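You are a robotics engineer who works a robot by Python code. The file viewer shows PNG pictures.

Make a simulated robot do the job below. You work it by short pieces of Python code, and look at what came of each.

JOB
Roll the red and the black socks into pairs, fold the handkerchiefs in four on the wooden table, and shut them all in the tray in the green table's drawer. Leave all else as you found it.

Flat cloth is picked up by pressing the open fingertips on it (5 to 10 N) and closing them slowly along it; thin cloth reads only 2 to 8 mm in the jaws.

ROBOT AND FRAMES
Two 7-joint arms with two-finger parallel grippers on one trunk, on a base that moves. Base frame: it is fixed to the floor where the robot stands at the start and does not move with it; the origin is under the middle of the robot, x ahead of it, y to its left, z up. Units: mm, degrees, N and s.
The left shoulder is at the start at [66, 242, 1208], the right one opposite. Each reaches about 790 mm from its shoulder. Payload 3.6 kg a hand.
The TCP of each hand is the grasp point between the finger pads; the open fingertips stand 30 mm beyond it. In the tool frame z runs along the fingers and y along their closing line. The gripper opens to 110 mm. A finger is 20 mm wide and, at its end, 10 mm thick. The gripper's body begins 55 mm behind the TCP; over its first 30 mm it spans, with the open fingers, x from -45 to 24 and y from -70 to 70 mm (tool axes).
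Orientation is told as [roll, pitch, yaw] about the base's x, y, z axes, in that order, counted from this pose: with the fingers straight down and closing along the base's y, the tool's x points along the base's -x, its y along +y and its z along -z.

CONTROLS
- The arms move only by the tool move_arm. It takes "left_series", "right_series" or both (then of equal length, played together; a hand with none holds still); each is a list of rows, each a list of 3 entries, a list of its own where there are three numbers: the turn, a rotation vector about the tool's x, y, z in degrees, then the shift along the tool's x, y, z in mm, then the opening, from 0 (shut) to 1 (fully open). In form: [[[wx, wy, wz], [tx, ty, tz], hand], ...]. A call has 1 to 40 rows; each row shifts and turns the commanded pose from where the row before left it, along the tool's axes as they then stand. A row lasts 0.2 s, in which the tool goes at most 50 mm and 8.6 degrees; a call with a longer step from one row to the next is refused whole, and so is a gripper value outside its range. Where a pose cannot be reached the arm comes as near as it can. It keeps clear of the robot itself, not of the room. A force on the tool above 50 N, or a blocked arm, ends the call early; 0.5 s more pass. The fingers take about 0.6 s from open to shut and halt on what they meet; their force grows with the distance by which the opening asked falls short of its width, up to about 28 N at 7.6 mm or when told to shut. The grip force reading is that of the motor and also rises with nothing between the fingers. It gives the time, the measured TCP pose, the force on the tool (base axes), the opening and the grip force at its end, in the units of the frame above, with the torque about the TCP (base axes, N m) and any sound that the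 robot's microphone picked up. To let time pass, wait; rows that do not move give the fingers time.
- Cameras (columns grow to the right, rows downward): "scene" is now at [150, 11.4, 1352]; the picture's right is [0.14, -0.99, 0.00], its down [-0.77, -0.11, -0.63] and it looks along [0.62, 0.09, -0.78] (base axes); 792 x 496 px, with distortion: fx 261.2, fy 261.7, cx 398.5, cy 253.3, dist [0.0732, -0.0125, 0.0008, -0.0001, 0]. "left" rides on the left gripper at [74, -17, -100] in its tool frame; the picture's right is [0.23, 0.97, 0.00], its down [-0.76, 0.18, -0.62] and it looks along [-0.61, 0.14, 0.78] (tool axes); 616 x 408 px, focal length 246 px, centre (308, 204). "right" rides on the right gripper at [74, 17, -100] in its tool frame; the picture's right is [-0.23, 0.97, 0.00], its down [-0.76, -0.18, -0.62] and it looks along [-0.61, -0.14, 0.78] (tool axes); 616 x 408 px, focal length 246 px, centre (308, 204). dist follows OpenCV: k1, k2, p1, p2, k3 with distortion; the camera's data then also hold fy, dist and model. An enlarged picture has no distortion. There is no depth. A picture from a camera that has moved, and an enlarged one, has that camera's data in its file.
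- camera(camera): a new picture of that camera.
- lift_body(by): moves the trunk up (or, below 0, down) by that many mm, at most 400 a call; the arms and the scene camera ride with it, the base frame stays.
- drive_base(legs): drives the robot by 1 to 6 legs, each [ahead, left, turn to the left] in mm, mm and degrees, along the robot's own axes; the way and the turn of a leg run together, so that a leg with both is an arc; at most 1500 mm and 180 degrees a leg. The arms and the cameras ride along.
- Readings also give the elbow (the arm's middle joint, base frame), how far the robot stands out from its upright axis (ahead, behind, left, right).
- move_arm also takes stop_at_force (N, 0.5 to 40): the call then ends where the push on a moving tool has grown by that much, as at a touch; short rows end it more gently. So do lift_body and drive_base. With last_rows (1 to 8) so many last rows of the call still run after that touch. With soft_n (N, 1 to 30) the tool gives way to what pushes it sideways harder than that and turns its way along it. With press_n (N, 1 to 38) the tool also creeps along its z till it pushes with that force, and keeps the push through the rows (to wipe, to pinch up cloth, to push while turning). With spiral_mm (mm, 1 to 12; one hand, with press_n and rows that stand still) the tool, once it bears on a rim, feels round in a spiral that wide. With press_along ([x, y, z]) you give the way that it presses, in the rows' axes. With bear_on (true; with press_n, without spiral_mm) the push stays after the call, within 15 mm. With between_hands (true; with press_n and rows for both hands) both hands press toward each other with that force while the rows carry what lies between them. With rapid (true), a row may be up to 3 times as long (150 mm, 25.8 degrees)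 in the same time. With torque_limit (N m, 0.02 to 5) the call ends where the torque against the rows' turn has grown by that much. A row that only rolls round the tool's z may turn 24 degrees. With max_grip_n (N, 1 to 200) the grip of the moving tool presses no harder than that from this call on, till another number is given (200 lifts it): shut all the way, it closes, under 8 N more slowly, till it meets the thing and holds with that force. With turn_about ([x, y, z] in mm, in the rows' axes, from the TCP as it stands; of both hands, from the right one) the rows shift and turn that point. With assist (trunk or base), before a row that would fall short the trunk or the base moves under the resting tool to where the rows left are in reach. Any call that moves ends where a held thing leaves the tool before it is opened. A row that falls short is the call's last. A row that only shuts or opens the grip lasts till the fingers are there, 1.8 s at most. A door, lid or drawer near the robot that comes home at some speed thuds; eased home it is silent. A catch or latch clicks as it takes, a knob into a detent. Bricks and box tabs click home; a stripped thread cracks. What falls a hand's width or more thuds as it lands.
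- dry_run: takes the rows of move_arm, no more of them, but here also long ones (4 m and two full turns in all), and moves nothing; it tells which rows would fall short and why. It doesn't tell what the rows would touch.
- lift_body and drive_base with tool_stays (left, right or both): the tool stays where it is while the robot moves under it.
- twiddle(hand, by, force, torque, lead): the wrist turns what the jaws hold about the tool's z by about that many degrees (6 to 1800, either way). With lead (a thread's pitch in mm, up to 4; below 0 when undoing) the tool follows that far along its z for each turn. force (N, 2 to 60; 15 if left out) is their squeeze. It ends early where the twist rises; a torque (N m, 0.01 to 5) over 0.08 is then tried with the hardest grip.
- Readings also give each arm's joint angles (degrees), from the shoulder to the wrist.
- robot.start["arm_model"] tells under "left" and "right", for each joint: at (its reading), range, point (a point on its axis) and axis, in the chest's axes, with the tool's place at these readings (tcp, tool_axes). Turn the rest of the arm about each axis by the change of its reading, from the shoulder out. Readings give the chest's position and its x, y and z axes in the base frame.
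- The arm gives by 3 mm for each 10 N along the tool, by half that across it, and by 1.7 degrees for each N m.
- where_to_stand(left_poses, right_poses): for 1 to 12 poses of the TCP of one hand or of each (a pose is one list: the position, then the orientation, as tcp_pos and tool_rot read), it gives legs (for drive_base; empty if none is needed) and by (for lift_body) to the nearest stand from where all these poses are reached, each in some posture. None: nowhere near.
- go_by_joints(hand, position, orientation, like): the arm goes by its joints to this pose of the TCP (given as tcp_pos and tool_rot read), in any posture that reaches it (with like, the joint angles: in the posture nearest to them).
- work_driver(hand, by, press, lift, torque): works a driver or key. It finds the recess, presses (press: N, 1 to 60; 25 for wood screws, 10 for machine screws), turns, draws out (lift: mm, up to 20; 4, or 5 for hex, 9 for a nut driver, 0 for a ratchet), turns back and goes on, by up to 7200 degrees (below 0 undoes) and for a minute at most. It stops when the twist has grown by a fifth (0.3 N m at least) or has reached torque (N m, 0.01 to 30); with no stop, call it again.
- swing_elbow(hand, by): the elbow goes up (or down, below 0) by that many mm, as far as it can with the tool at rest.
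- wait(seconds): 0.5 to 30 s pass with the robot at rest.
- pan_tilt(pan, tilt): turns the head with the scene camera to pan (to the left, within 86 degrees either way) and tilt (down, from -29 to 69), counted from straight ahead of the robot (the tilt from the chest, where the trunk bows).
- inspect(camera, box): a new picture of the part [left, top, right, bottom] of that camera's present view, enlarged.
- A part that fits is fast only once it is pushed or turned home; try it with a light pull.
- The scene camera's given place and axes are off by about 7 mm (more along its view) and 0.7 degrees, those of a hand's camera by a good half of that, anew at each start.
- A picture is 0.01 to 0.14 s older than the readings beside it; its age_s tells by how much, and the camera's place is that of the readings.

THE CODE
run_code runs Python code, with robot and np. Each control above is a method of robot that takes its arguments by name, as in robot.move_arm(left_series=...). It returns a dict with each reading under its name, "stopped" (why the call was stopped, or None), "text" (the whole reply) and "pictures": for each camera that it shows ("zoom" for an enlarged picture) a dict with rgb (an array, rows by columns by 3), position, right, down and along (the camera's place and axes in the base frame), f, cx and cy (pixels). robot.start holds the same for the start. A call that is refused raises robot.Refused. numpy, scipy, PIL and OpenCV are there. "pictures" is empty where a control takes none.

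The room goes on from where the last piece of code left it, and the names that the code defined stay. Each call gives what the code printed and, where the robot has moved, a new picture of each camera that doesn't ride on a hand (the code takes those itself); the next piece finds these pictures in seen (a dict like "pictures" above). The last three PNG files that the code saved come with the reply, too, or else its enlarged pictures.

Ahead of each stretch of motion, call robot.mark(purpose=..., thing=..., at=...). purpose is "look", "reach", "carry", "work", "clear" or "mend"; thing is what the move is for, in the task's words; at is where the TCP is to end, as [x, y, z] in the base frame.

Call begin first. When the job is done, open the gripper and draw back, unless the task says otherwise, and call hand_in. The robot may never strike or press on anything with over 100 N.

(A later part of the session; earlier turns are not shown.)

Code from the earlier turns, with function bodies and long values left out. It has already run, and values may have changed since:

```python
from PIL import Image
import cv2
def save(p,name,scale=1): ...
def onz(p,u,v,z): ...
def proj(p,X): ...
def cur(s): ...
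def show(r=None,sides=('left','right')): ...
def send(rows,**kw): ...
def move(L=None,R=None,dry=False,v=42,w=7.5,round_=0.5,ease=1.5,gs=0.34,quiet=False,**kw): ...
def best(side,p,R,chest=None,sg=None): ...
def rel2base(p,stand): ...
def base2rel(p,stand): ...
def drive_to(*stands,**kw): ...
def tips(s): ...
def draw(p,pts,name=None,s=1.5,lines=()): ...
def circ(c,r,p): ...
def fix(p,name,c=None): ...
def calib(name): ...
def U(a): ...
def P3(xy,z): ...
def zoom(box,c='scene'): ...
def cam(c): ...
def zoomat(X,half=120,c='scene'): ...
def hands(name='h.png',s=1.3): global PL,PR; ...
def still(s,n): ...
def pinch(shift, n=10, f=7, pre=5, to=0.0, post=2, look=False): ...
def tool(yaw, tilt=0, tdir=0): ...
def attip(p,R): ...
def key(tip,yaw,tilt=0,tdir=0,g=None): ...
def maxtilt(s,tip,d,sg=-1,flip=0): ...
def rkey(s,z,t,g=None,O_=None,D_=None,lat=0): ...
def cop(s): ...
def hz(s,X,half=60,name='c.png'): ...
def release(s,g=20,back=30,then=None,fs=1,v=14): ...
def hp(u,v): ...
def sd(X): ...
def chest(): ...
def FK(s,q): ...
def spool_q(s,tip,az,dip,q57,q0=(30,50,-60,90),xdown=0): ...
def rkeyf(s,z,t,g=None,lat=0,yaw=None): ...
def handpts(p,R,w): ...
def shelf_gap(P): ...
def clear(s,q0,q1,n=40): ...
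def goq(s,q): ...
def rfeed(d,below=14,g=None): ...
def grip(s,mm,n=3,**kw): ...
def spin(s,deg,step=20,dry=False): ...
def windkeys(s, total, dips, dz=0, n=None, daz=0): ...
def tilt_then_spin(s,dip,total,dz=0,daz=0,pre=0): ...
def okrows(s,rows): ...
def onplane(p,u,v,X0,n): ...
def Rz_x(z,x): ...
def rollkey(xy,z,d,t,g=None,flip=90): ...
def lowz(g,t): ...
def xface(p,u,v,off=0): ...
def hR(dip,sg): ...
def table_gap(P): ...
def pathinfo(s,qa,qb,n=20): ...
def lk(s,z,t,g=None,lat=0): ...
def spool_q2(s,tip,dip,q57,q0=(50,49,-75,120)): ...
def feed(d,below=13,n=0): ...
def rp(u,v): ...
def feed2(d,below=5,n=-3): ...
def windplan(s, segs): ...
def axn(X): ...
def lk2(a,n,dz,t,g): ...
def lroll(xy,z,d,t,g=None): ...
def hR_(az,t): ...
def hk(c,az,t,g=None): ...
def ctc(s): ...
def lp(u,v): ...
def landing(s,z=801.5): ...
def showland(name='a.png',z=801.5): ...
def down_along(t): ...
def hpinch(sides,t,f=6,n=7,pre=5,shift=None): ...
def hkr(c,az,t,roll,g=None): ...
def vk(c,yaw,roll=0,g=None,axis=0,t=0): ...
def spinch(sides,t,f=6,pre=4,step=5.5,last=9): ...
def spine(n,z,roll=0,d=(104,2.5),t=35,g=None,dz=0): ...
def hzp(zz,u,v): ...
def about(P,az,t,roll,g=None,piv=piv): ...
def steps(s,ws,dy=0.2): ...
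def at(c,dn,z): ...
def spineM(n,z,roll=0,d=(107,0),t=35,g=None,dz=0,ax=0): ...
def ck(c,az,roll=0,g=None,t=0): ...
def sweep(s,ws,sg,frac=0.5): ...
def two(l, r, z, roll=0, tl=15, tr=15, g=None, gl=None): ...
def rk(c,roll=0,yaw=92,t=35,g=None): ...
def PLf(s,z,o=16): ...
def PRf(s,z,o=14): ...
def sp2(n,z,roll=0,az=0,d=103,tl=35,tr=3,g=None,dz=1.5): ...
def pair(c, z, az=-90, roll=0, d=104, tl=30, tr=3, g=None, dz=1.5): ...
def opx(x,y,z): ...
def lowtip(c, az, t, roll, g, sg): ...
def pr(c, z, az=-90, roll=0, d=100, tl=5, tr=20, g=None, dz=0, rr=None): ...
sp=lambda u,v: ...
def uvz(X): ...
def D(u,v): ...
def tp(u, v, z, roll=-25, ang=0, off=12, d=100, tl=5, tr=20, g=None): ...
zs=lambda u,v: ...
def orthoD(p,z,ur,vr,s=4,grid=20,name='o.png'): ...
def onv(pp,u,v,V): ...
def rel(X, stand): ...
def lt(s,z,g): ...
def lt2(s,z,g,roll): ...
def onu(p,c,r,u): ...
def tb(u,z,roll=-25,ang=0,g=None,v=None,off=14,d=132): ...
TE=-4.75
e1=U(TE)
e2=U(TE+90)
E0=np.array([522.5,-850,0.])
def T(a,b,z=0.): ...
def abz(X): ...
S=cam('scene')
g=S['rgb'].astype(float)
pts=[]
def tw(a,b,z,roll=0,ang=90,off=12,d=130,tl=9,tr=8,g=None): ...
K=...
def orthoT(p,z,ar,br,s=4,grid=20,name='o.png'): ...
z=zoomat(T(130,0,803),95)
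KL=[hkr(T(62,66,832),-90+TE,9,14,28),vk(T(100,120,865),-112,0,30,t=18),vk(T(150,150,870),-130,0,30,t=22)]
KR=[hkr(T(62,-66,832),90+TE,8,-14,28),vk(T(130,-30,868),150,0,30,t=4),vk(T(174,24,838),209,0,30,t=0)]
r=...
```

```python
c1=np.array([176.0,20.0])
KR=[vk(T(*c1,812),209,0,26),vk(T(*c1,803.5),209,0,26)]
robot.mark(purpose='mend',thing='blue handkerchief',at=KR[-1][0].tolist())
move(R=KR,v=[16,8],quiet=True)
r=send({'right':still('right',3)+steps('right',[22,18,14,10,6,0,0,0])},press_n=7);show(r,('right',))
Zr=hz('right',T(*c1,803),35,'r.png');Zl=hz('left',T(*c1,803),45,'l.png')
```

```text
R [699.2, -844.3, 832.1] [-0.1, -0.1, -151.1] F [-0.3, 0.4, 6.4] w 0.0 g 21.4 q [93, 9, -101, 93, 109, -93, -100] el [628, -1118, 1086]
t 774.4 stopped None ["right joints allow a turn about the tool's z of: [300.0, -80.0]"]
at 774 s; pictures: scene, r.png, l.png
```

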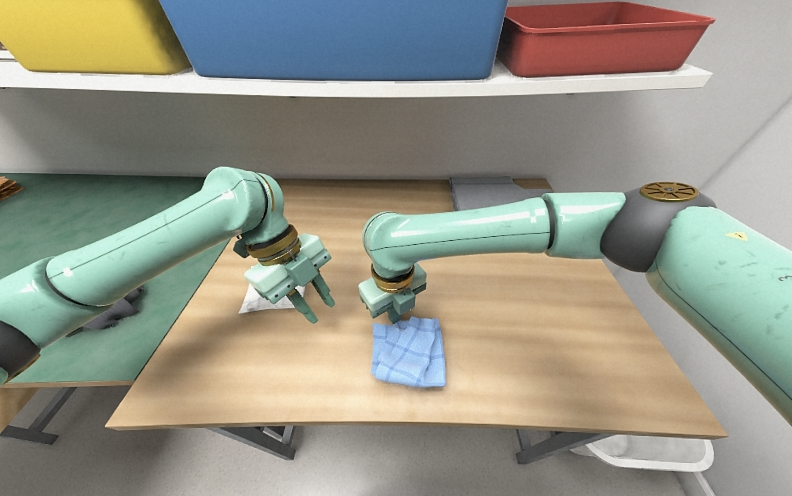

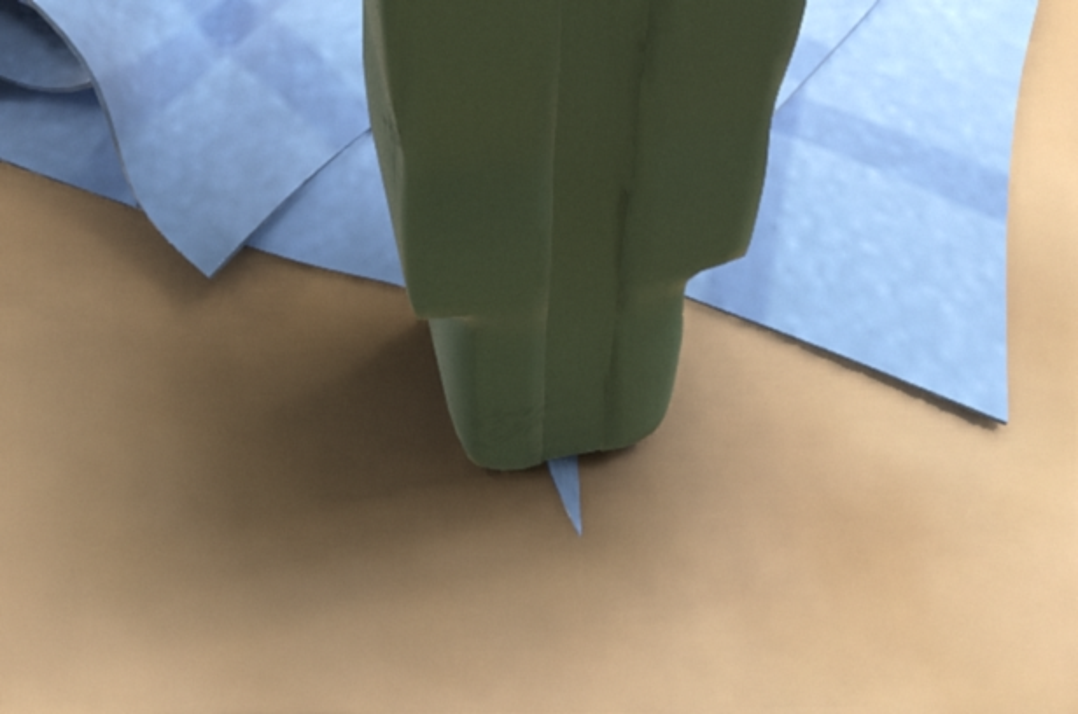

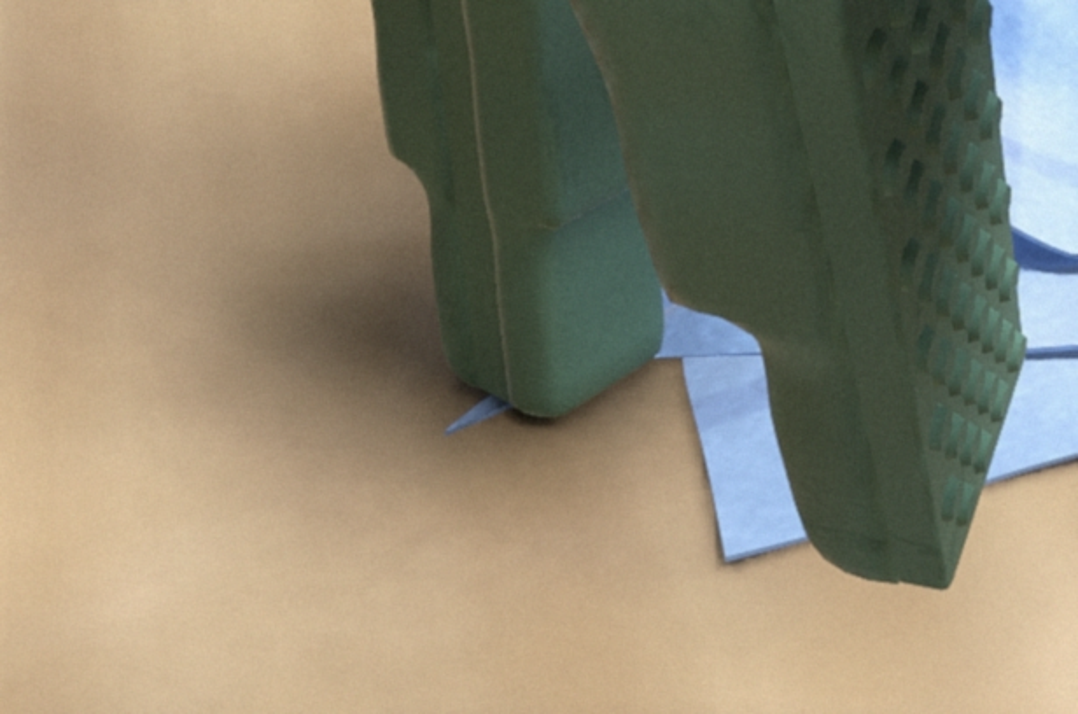

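```python
robot.mark(purpose='mend',thing='blue handkerchief',at=vk(T(*c1,813),209)[0].tolist())
move(R=[vk(T(c1[0]-1,c1[1]-1,813),209,0)],v=8)
Zr=hz('right',T(*c1,805),35,'r.png');Zl=hz('left',T(*c1,805),45,'l.png')
```

```text
R [698.4, -845.9, 840.3] [0.0, -0.1, -151.2] F [0.8, -0.2, 0.4] w 0.0 g 22.2 q [94, 10, -101, 94, 110, -94, -99] el [629, -1120, 1092]
t 775.3 stopped None ["right joints allow a turn about the tool's z of: [300.0, -80.0]"]
at 775 s; pictures: scene, r.png, l.png
```

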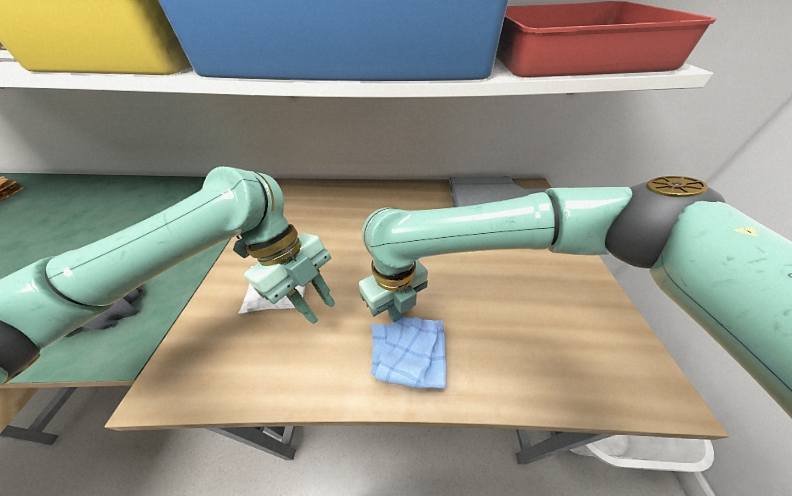

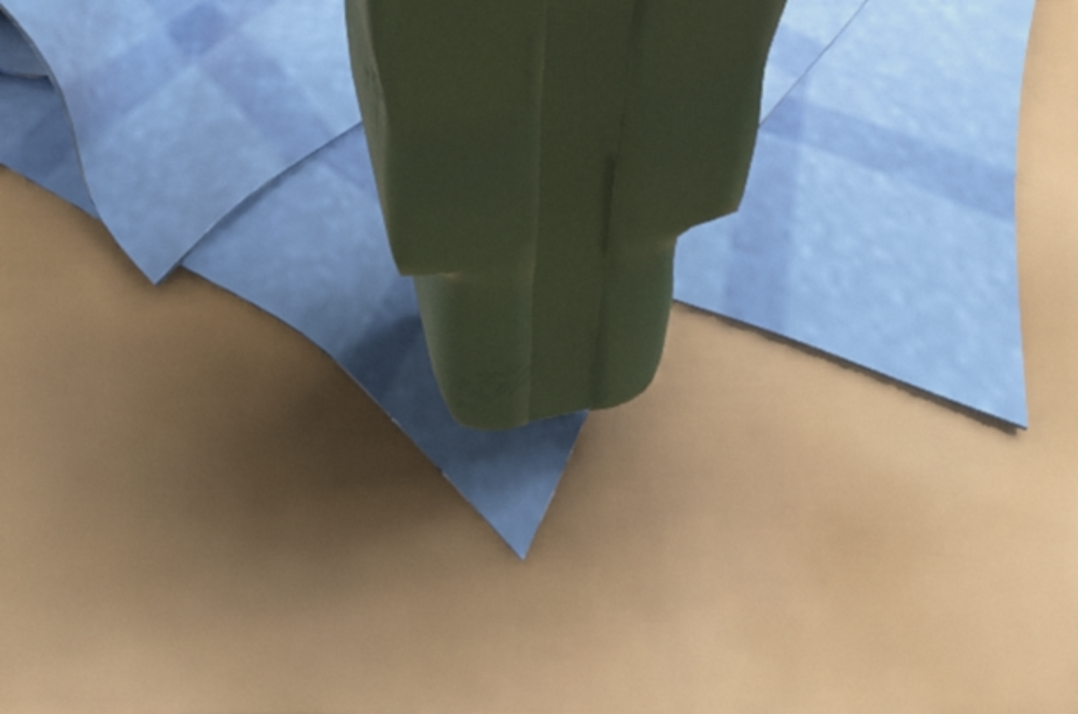

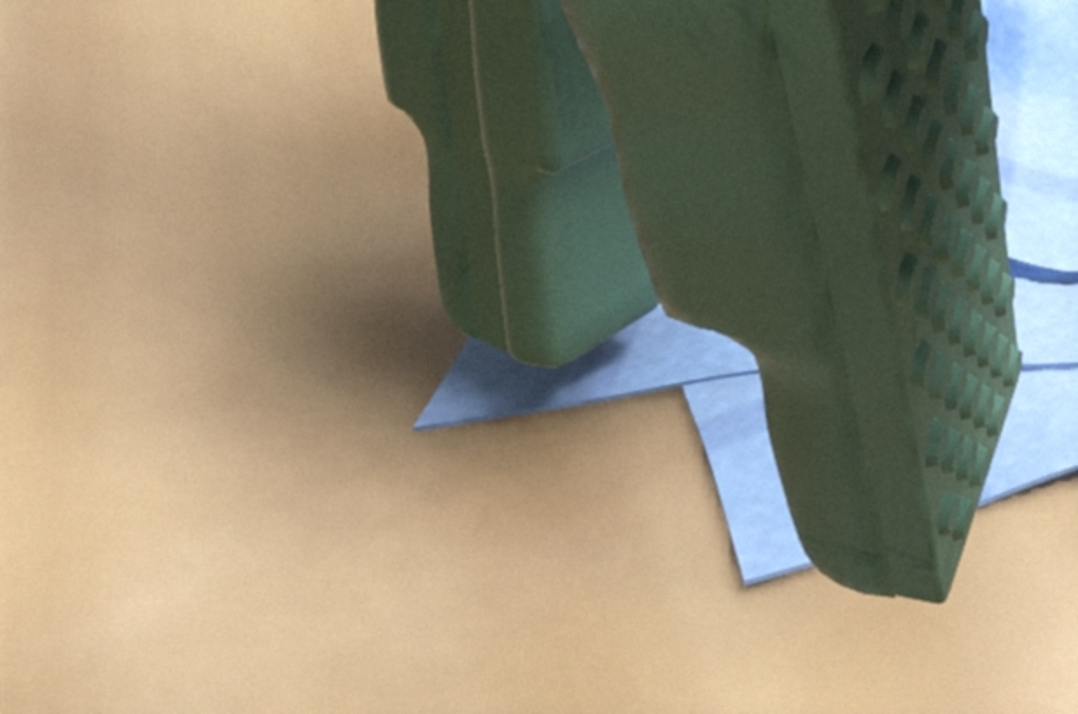

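```python
Zr=zoomat(T(172,22,802),55,'right');orthoT(Zr,802,(120,220),(-40,90),s=7,grid=10,name='o.png')
print(abz(onz(*hzp(hz('right',T(*c1,805),35,'r.png'),523,557),802)))
```

```text
[194.5  25.3 802. ]
at 775 s; pictures: o.png, r.png
```

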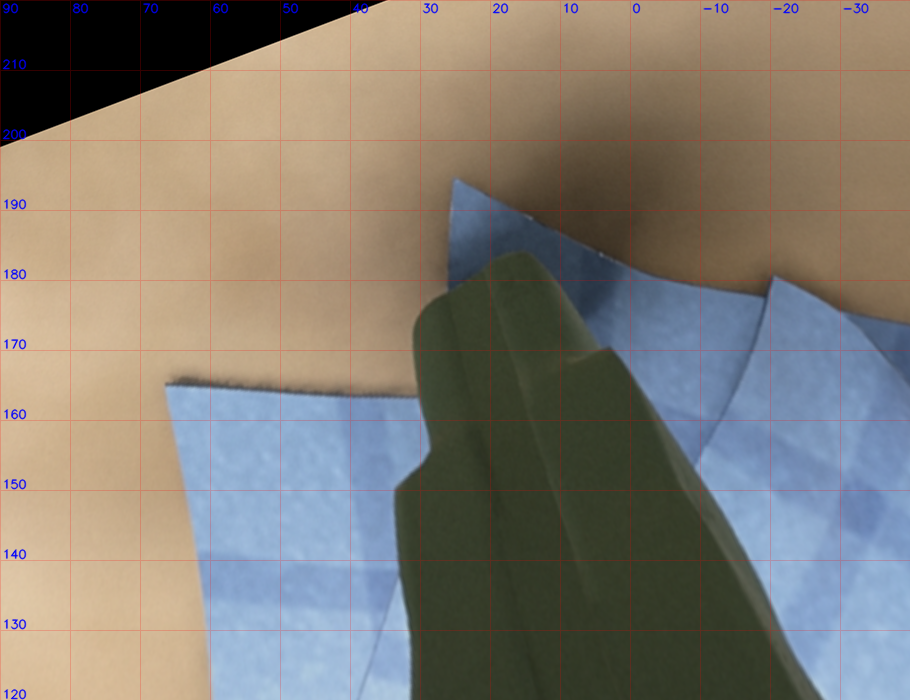

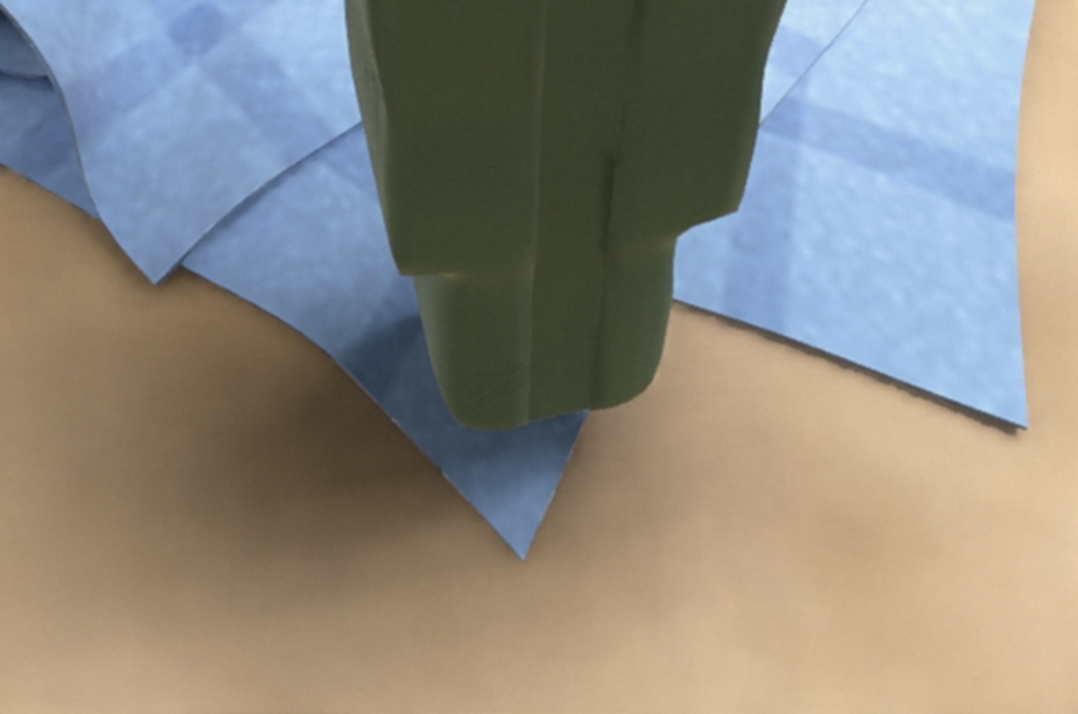

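```python
robot.mark(purpose='mend',thing='blue handkerchief',at=vk(T(209,22,803),209)[0].tolist())
move(R=[vk(T(183,19,808),207,0),vk(T(184,19,803),207,0)],v=8,quiet=True)
p0,R0=cur('right');dl=R0.T@(26*e1+3*e2)/4
r=send({'right':still('right',2)+[[[0,0,0],dl.tolist(),0] for _ in range(4)]},press_n=3);show(r,('right',))
move(R=[vk(T(208,21,815),207,0,0),vk(T(200,17,822),207,0,32)],v=10,gs=0.12)
Zr=zoomat(T(195,18,802),55,'right');orthoT(Zr,802,(140,240),(-40,90),s=7,grid=10,name='o.png')
```

```text
R [734.1, -846.1, 832.2] [-0.2, 0.1, -152.9] F [0.1, 0.0, 2.0] w 0.0 g 22.1 q [92, 8, -99, 85, 110, -94, -105] el [629, -1110, 1083]
t 778.0 stopped None ["right joints allow a turn about the tool's z of: [310.0, -70.0]"]
R [723.0, -849.8, 851.6] [0.3, 0.0, -152.9] F [0.6, 0.0, 0.3] w 31.5 g 0.0 q [95, 9, -99, 90, 112, -96, -101] el [630, -1118, 1097]
t 779.5 stopped None ["right joints allow a turn about the tool's z of: [310.0, -80.0]"]
at 780 s; pictures: scene, o.png
```

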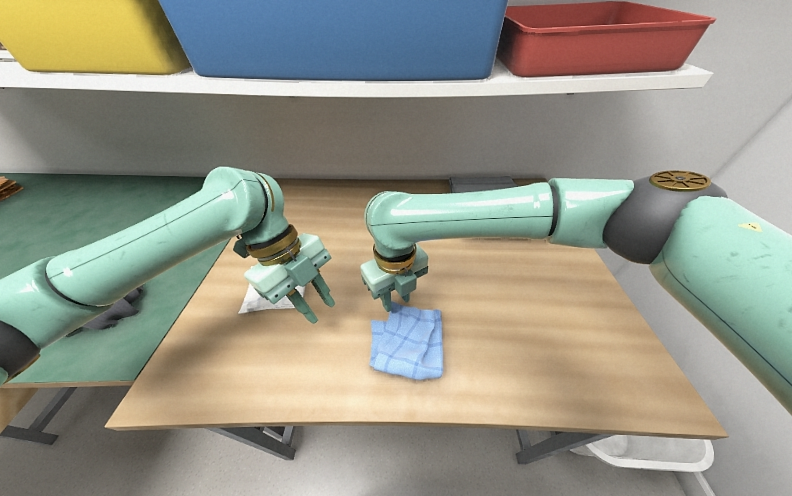

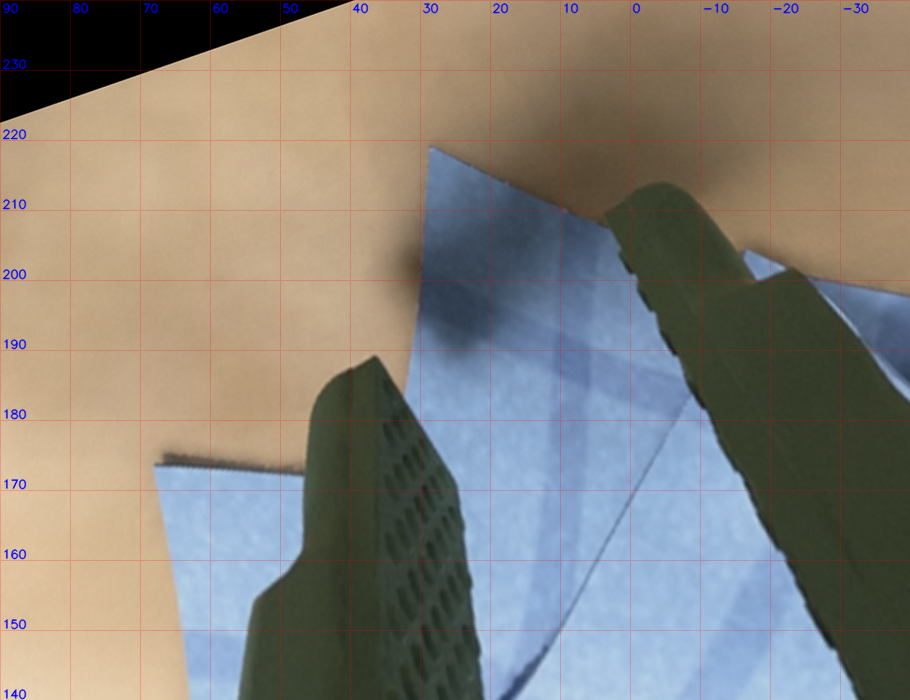

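```python
c1=np.array([199.0,16.8])
KR=[vk(T(*c1,811),206,0,32),vk(T(*c1,803.5),206,0,32)]
robot.mark(purpose='mend',thing='blue handkerchief',at=KR[-1][0].tolist())
move(R=KR,v=[12,8],quiet=True)
r=send({'right':still('right',3)+steps('right',[28,24,20,16,12,8,4,0,0,0])},press_n=7);show(r,('right',))
Zr=hz('right',T(*c1,803),35,'r.png');Zl=hz('left',T(*c1,803),45,'l.png')
```

```text
R [722.0, -849.0, 832.0] [0.1, 0.2, -154.0] F [1.1, -1.3, 6.3] w 2.2 g 10.6 q [92, 9, -100, 88, 109, -94, -101] el [628, -1116, 1084]
t 788.5 stopped None ["right joints allow a turn about the tool's z of: [300.0, -70.0]"]
at 789 s; pictures: scene, r.png, l.png
```

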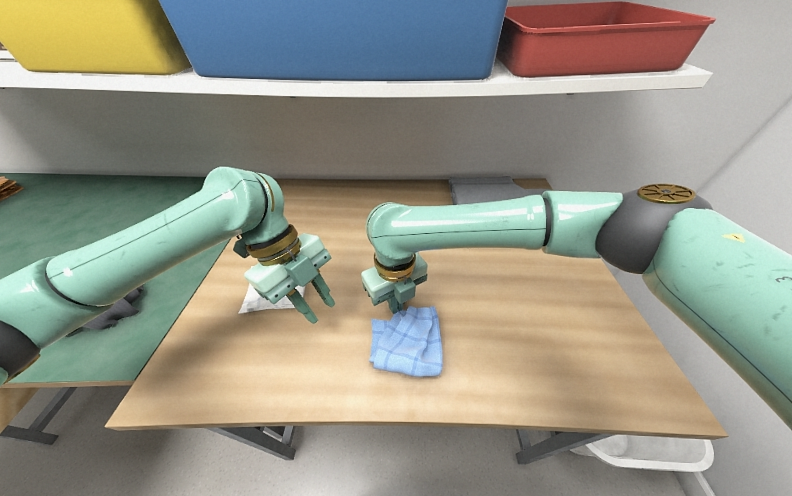

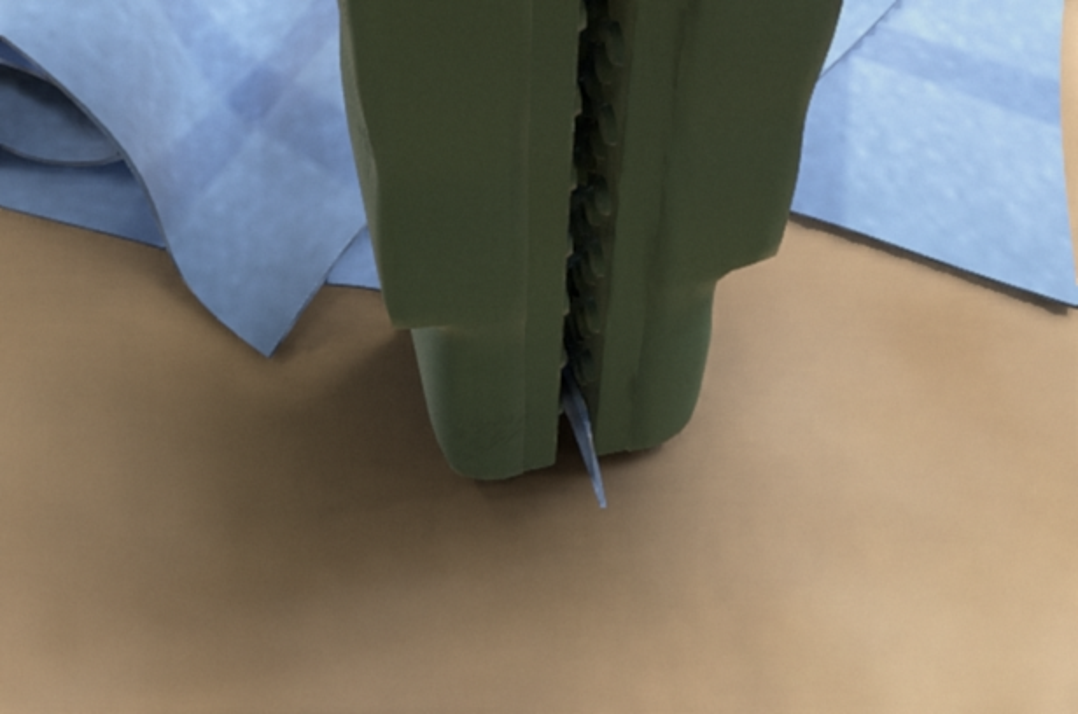

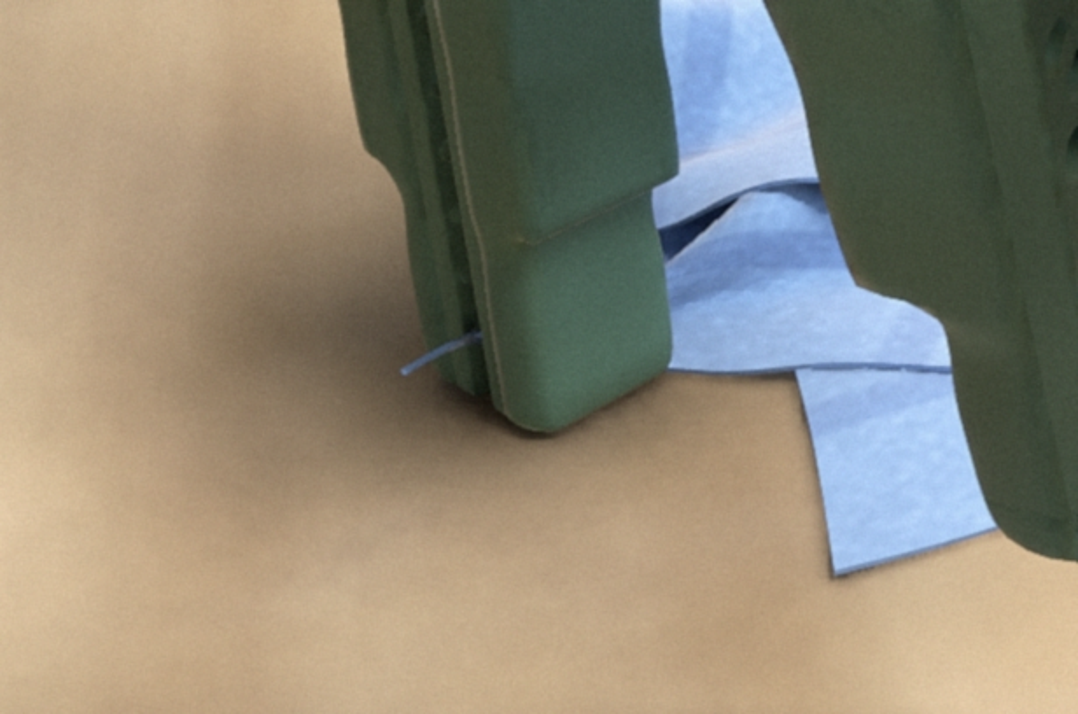

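```python
KR=[vk(T(192,12,828),200,0,t=0),vk(T(160,-12,862),172,0,t=10),vk(T(122,-32,874),138,0,t=24)]
KL=[vk(T(152,140,868),-130,0,32,t=20),vk(T(160,100,858),-134,0,32,t=15),vk(T(162,58,836),-138,0,32,t=10)]
r=move(L=KL,R=KR,dry=True,v=[14,24,24],w=8.3)
if 'every row is in reach' in r['text']:
    robot.mark(purpose='mend',thing='blue handkerchief',at=KL[-1][0].tolist())
    move(L=KL,R=KR,v=[14,24,24],w=8.3)
    hands()
    Zl=zoomat(T(155,50,802),60,'left');orthoT(Zl,802,(100,200),(-10,110),s=7,grid=10,name='o.png')
```

```text
12 rows: every row is in reach
L [693.7, -802.0, 865.3] [-0.2, -10.1, -137.9] F [-0.2, 0.0, -0.6] w 31.8 g 0.0 q [72, 24, -70, 105, 116, -121, -17] el [632, -509, 1002]
R [650.5, -900.4, 898.8] [-0.1, -24.3, 137.9] F [0.7, 0.1, 0.4] w 2.0 g 11.2 q [101, 28, -102, 106, 134, -82, -47] el [601, -1216, 1131]
t 791.5 stopped None ["left joints allow a turn about the tool's z of: [170.0, -240.0]", "right joints allow a turn about the tool's z of: [250.0, -170.0]"]
at 792 s; pictures: scene, h.png, o.png
```

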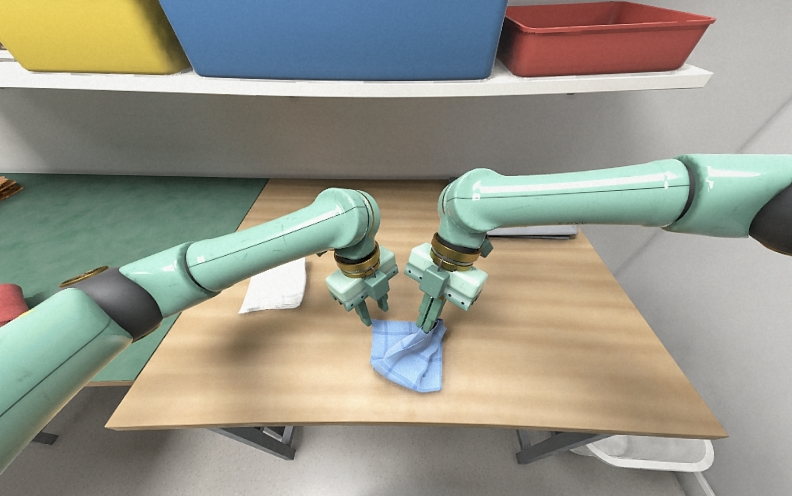

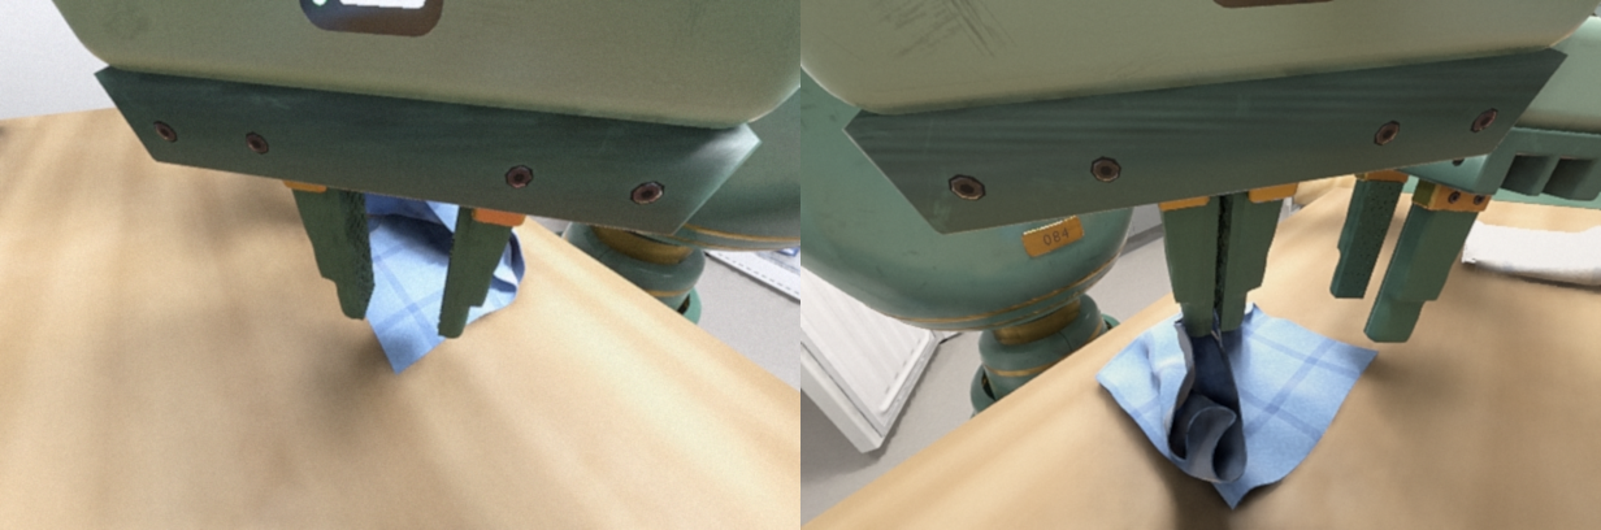

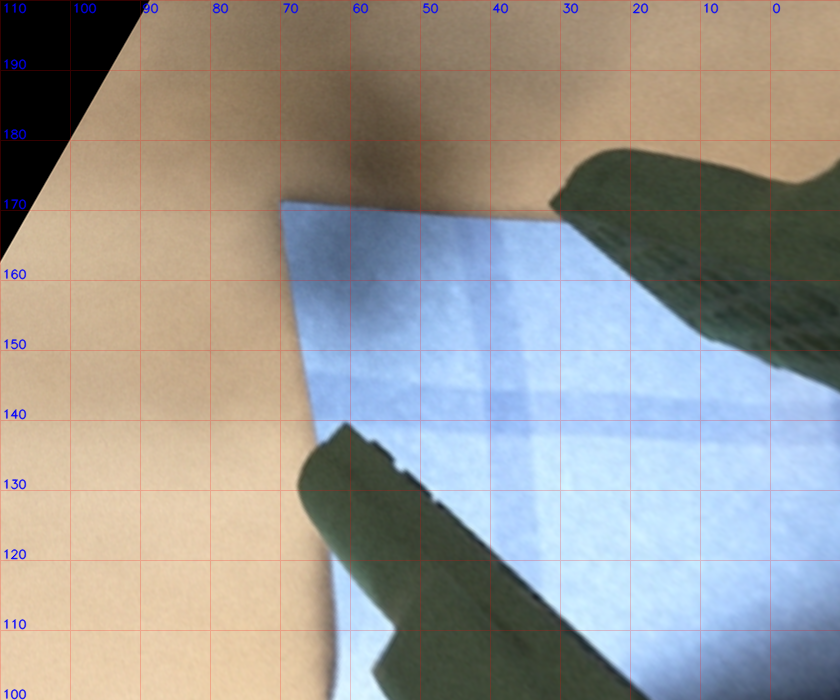

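```python
c3=np.array([171,70])+23.5*np.array([np.cos(np.radians(-132.5)),np.sin(np.radians(-132.5))])
KL=[vk(T(*c3,812),-137,0,32,t=3),vk(T(*c3,803.5),-137,0,32,t=1)]
r=move(L=KL,dry=True,v=[14,8])
if 'every row is in reach' in r['text']:
    robot.mark(purpose='mend',thing='blue handkerchief',at=KL[-1][0].tolist())
    move(L=KL,v=[14,8],quiet=True)
    r=send({'left':still('left',3)+steps('left',[28,24,20,16,12,8,4,0,0,0])},press_n=7);show(r,('left',))
    Zl=hz('left',T(*c3,803),35,'l.png');Zr=hz('right',T(*c3,803),50,'r.png')
```

```text
5 rows: every row is in reach
L [681.8, -811.0, 832.8] [0.4, -1.1, -137.2] F [-1.3, 1.9, 9.4] w 2.2 g 15.9 q [70, 21, -76, 107, 106, -122, -11] el [628, -525, 987]
t 796.0 stopped None ["left joints allow a turn about the tool's z of: [170.0, -190.0]"]
at 796 s; pictures: scene, l.png, r.png
```

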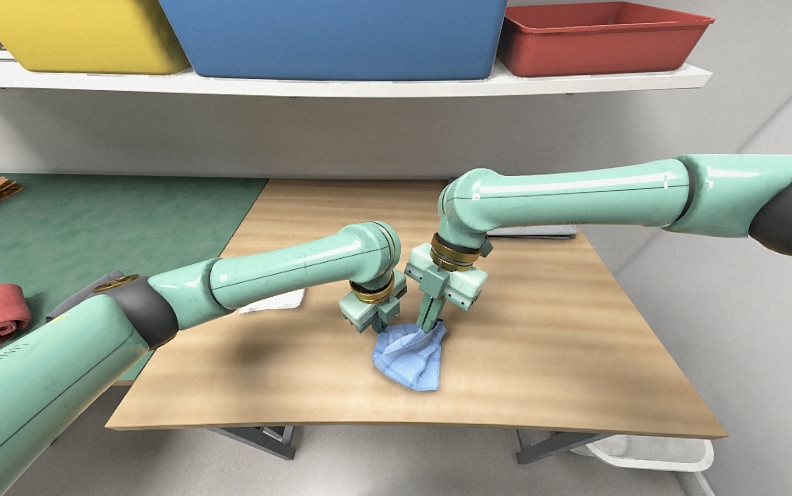

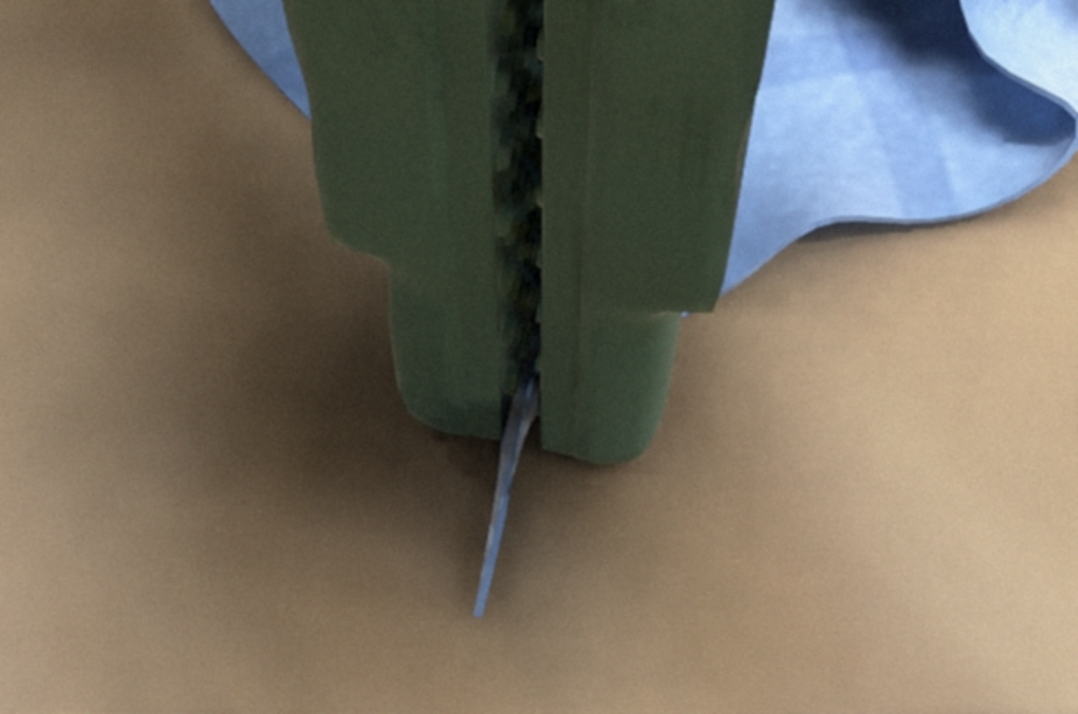

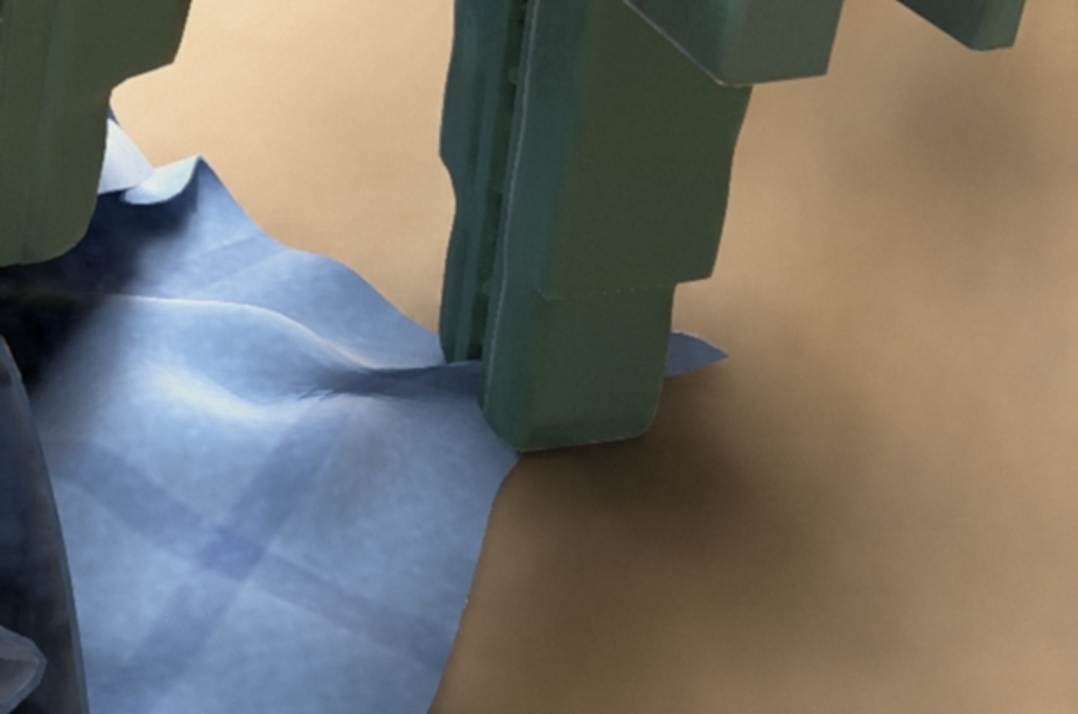

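```python
KL=[vk(T(150,58,830),-128,0,t=6),vk(T(132,82,925),-90,0,t=24),vk(T(112,98,1010),-62,0,t=30),vk(T(100,102,1060),-53,0,t=30)]
KR=[vk(T(122,-40,886),134,0,t=25),vk(T(120,-72,935),118,0,t=30),vk(T(110,-96,1010),102,0,t=33),vk(T(100,-102,1060),95,0,t=34)]
r=move(L=KL,R=KR,dry=True,v=[14,26,26,22])
if 'every row is in reach' in r['text']:
    robot.mark(purpose='mend',thing='blue handkerchief',at=KL[-1][0].tolist())
    move(L=KL,R=KR,v=[14,26,26,22])
    hands()
    Z=zoomat(T(100,0,950),150);save(Z,'z.png',1.4)
```

```text
16 rows: every row is in reach
L [621.5, -745.9, 1082.9] [0.0, -29.7, -53.0] F [-0.5, -3.0, -0.3] w 2.2 g 15.6 q [102, 47, -62, 143, 125, -106, 83] el [609, -400, 1156]
R [615.0, -976.2, 1084.1] [0.0, -33.9, 95.1] F [0.6, 2.4, 0.0] w 2.0 g 11.1 q [127, 57, -97, 127, 149, -75, -12] el [480, -1331, 1217]
t 799.7 stopped None ["left joints allow a turn about the tool's z of: [290.0, -100.0]", "right joints allow a turn about the tool's z of: [210.0, -220.0]"]
at 801 s; pictures: scene, h.png, z.png
```

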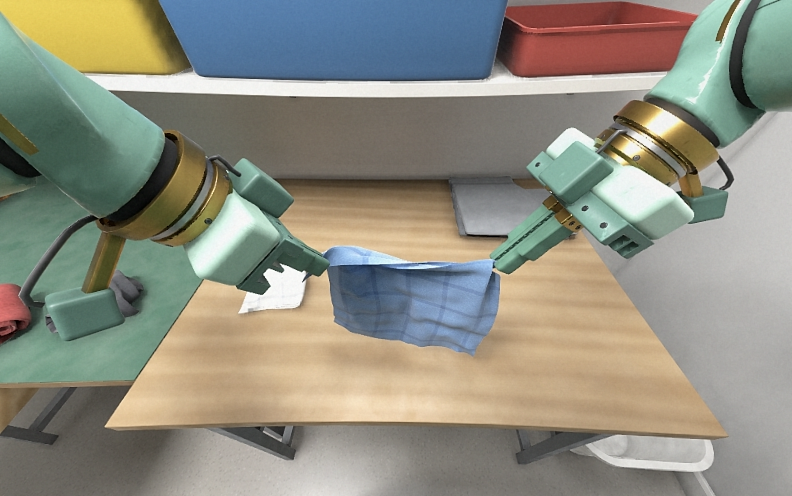

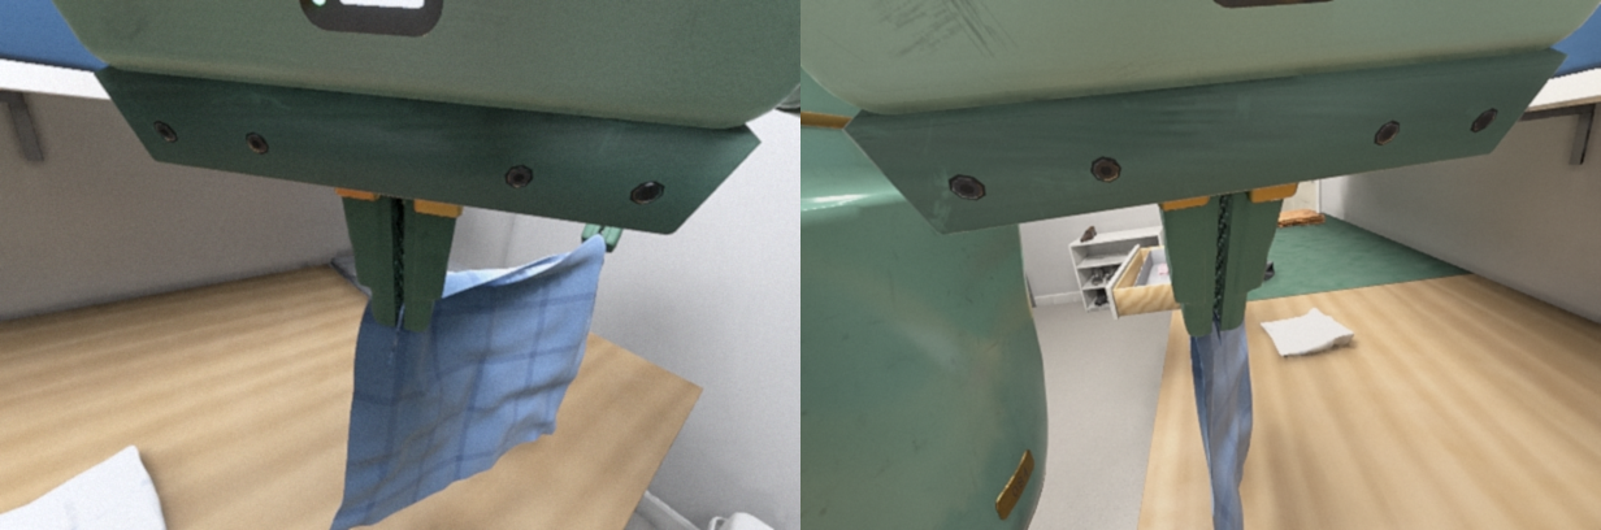

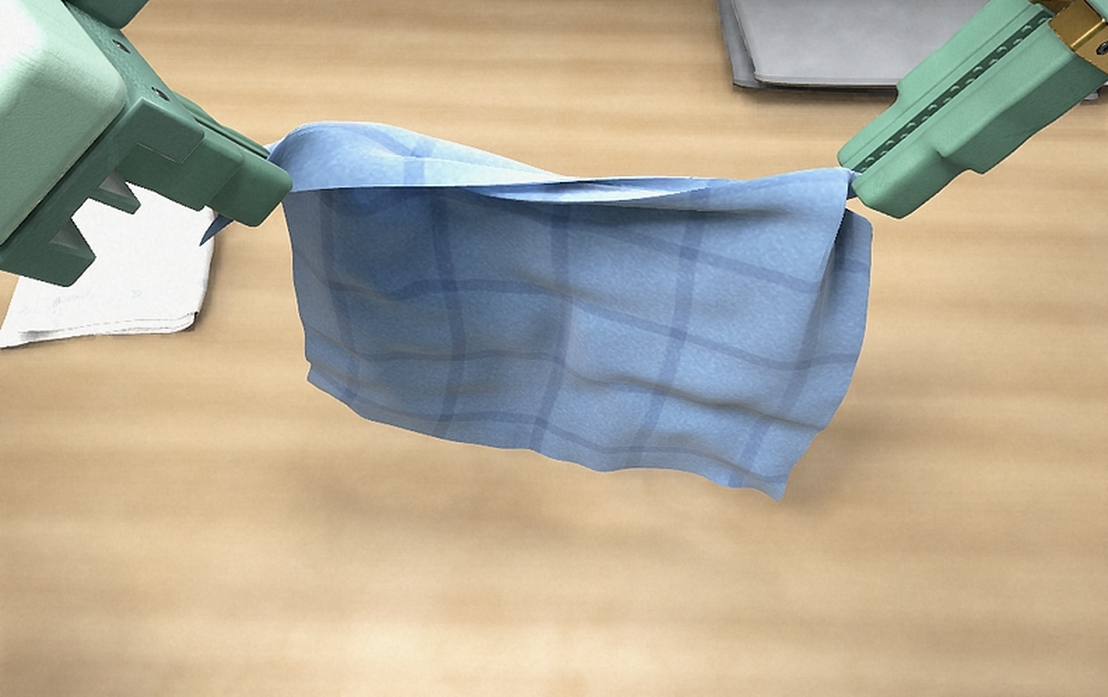

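```python
def kL(a,b,z,yaw=-75,t=30,roll=0,g=None): return vk(T(a,b,z),yaw+TE,roll,g,axis=-90+TE,t=t)
def kR(a,b,z,yaw=100,t=32,roll=0,g=None): return vk(T(a,b,z),yaw+TE,roll,g,axis=-90+TE,t=t)
H_=99.5
KL=[kL(20,H_,1062,-65,30,-6),kL(-32,H_,1050,-75,30,-14),kL(-32,H_,985,-78,30,-14),kL(20,H_,935,-80,30,-14),kL(90,H_,885,-80,32,-12),kL(160,H_,852,-80,34,-8)]
KR=[kR(20,-H_,1062,104,32,-6),kR(-32,-H_,1050,108,32,-14),kR(-32,-H_,985,108,32,-14),kR(20,-H_,935,108,32,-14),kR(90,-H_,885,108,32,-12),kR(160,-H_,852,108,34,-8)]
r=move(L=KL,R=KR,dry=True,v=[34,28,26,24,24,22])
if 'every row is in reach' in r['text']:
    robot.mark(purpose='work',thing='blue handkerchief',at=KL[-1][0].tolist())
    move(L=KL,R=KR,v=[34,28,26,24,24,22],round_=0.4)
    hands()
    Z=zoomat(T(60,0,803),135);orthoT(Z,802,(-70,190),(-170,170),s=3.2)
```

```text
19 rows: left hand would fall short: row 2, 3, 4, 5, 6, 7 (row 2: joint 4 at its end (1 is at the shoulder); short by 26.0 mm and 6.0 degrees; another posture of the arm reaches the last pose; with assist the robot looks for a place from which the rows are in reach)
right hand would fall short: row 6, 7 (row 6: joint 4 at its end (1 is at the shoulder); short by 6.0 mm and 0.0 degrees; another posture of the arm reaches the last pose; with assist the robot looks for a place from which the rows are in reach)
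at 801 s; pictures: scene
```

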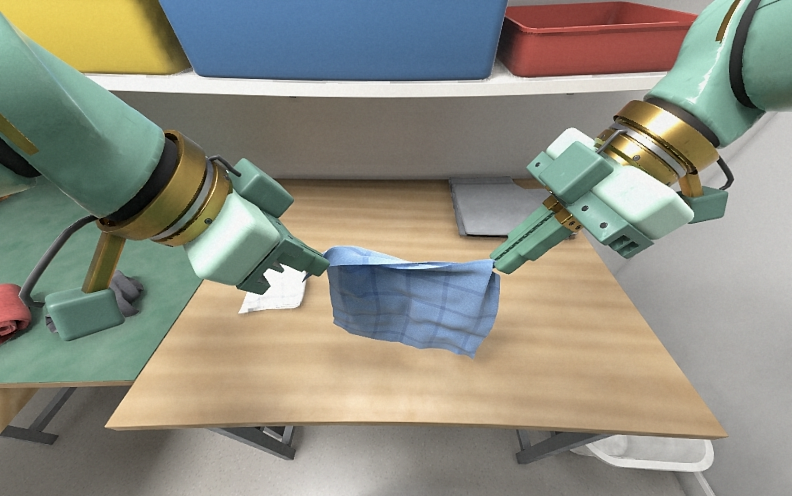

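```python
robot.mark(purpose='work',thing='blue handkerchief',at=T(-30,100,1083).tolist())
r=drive_to((*T(-405,0)[:2],TE))
print(abz(ctc('left')),abz(ctc('right')))
KL=[kL(-34,H_,1025,-66,30,-6),kL(-32,H_,985,-75,30,-12),kL(20,H_,935,-80,30,-12),kL(90,H_,885,-80,32,-8),kL(160,H_,852,-80,34,-4)]
KR=[kR(-34,-H_,1025,104,32,-6),kR(-32,-H_,985,108,32,-12),kR(20,-H_,935,108,32,-12),kR(90,-H_,885,108,32,-8),kR(160,-H_,852,108,34,-4)]
r=move(L=KL,R=KR,dry=True,v=[26,26,24,24,22])
if 'every row is in reach' in r['text']:
    robot.mark(purpose='work',thing='blue handkerchief',at=KL[-1][0].tolist())
    move(L=KL,R=KR,v=[26,26,24,24,22],round_=0.4)
    hands()
    Z=zoomat(T(60,0,803),135);orthoT(Z,802,(-90,190),(-170,170),s=3.2)
```

```text
L [492.0, -743.4, 1082.6] [0.0, -29.7, -53.3] F [-0.5, -2.3, -0.2] w 2.2 g 16.2 q [102, 47, -62, 143, 125, -106, 82] el [480, -397, 1155]
R [484.5, -972.6, 1084.2] [0.0, -33.9, 94.9] F [0.9, 2.1, 0.4] w 2.0 g 10.8 q [127, 57, -97, 127, 149, -75, -12] el [347, -1327, 1217]
t 803.1 stopped None []
[121.5, -819.5, -4.9] [192.6, -825.5, 1140.0]
[ -35.1   99.1 1051.6] [ -29.1 -117.  1053.7]
16 rows: every row is in reach
L [689.7, -747.8, 877.6] [-4.8, -33.0, -82.0] F [-0.7, -0.3, -0.3] w 2.2 g 15.3 q [64, 32, -51, 88, 110, -95, -9] el [474, -459, 985]
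R [678.3, -979.0, 876.2] [4.5, -35.3, 100.9] F [0.3, 0.0, 0.5] w 2.0 g 10.9 q [93, 29, -95, 67, 148, -85, -53] el [463, -1217, 1091]
t 807.1 stopped None ["left joints allow a turn about the tool's z of: [170.0, -190.0]", "right joints allow a turn about the tool's z of: [230.0, -160.0]"]
at 807 s; pictures: scene, h.png, o.png
```

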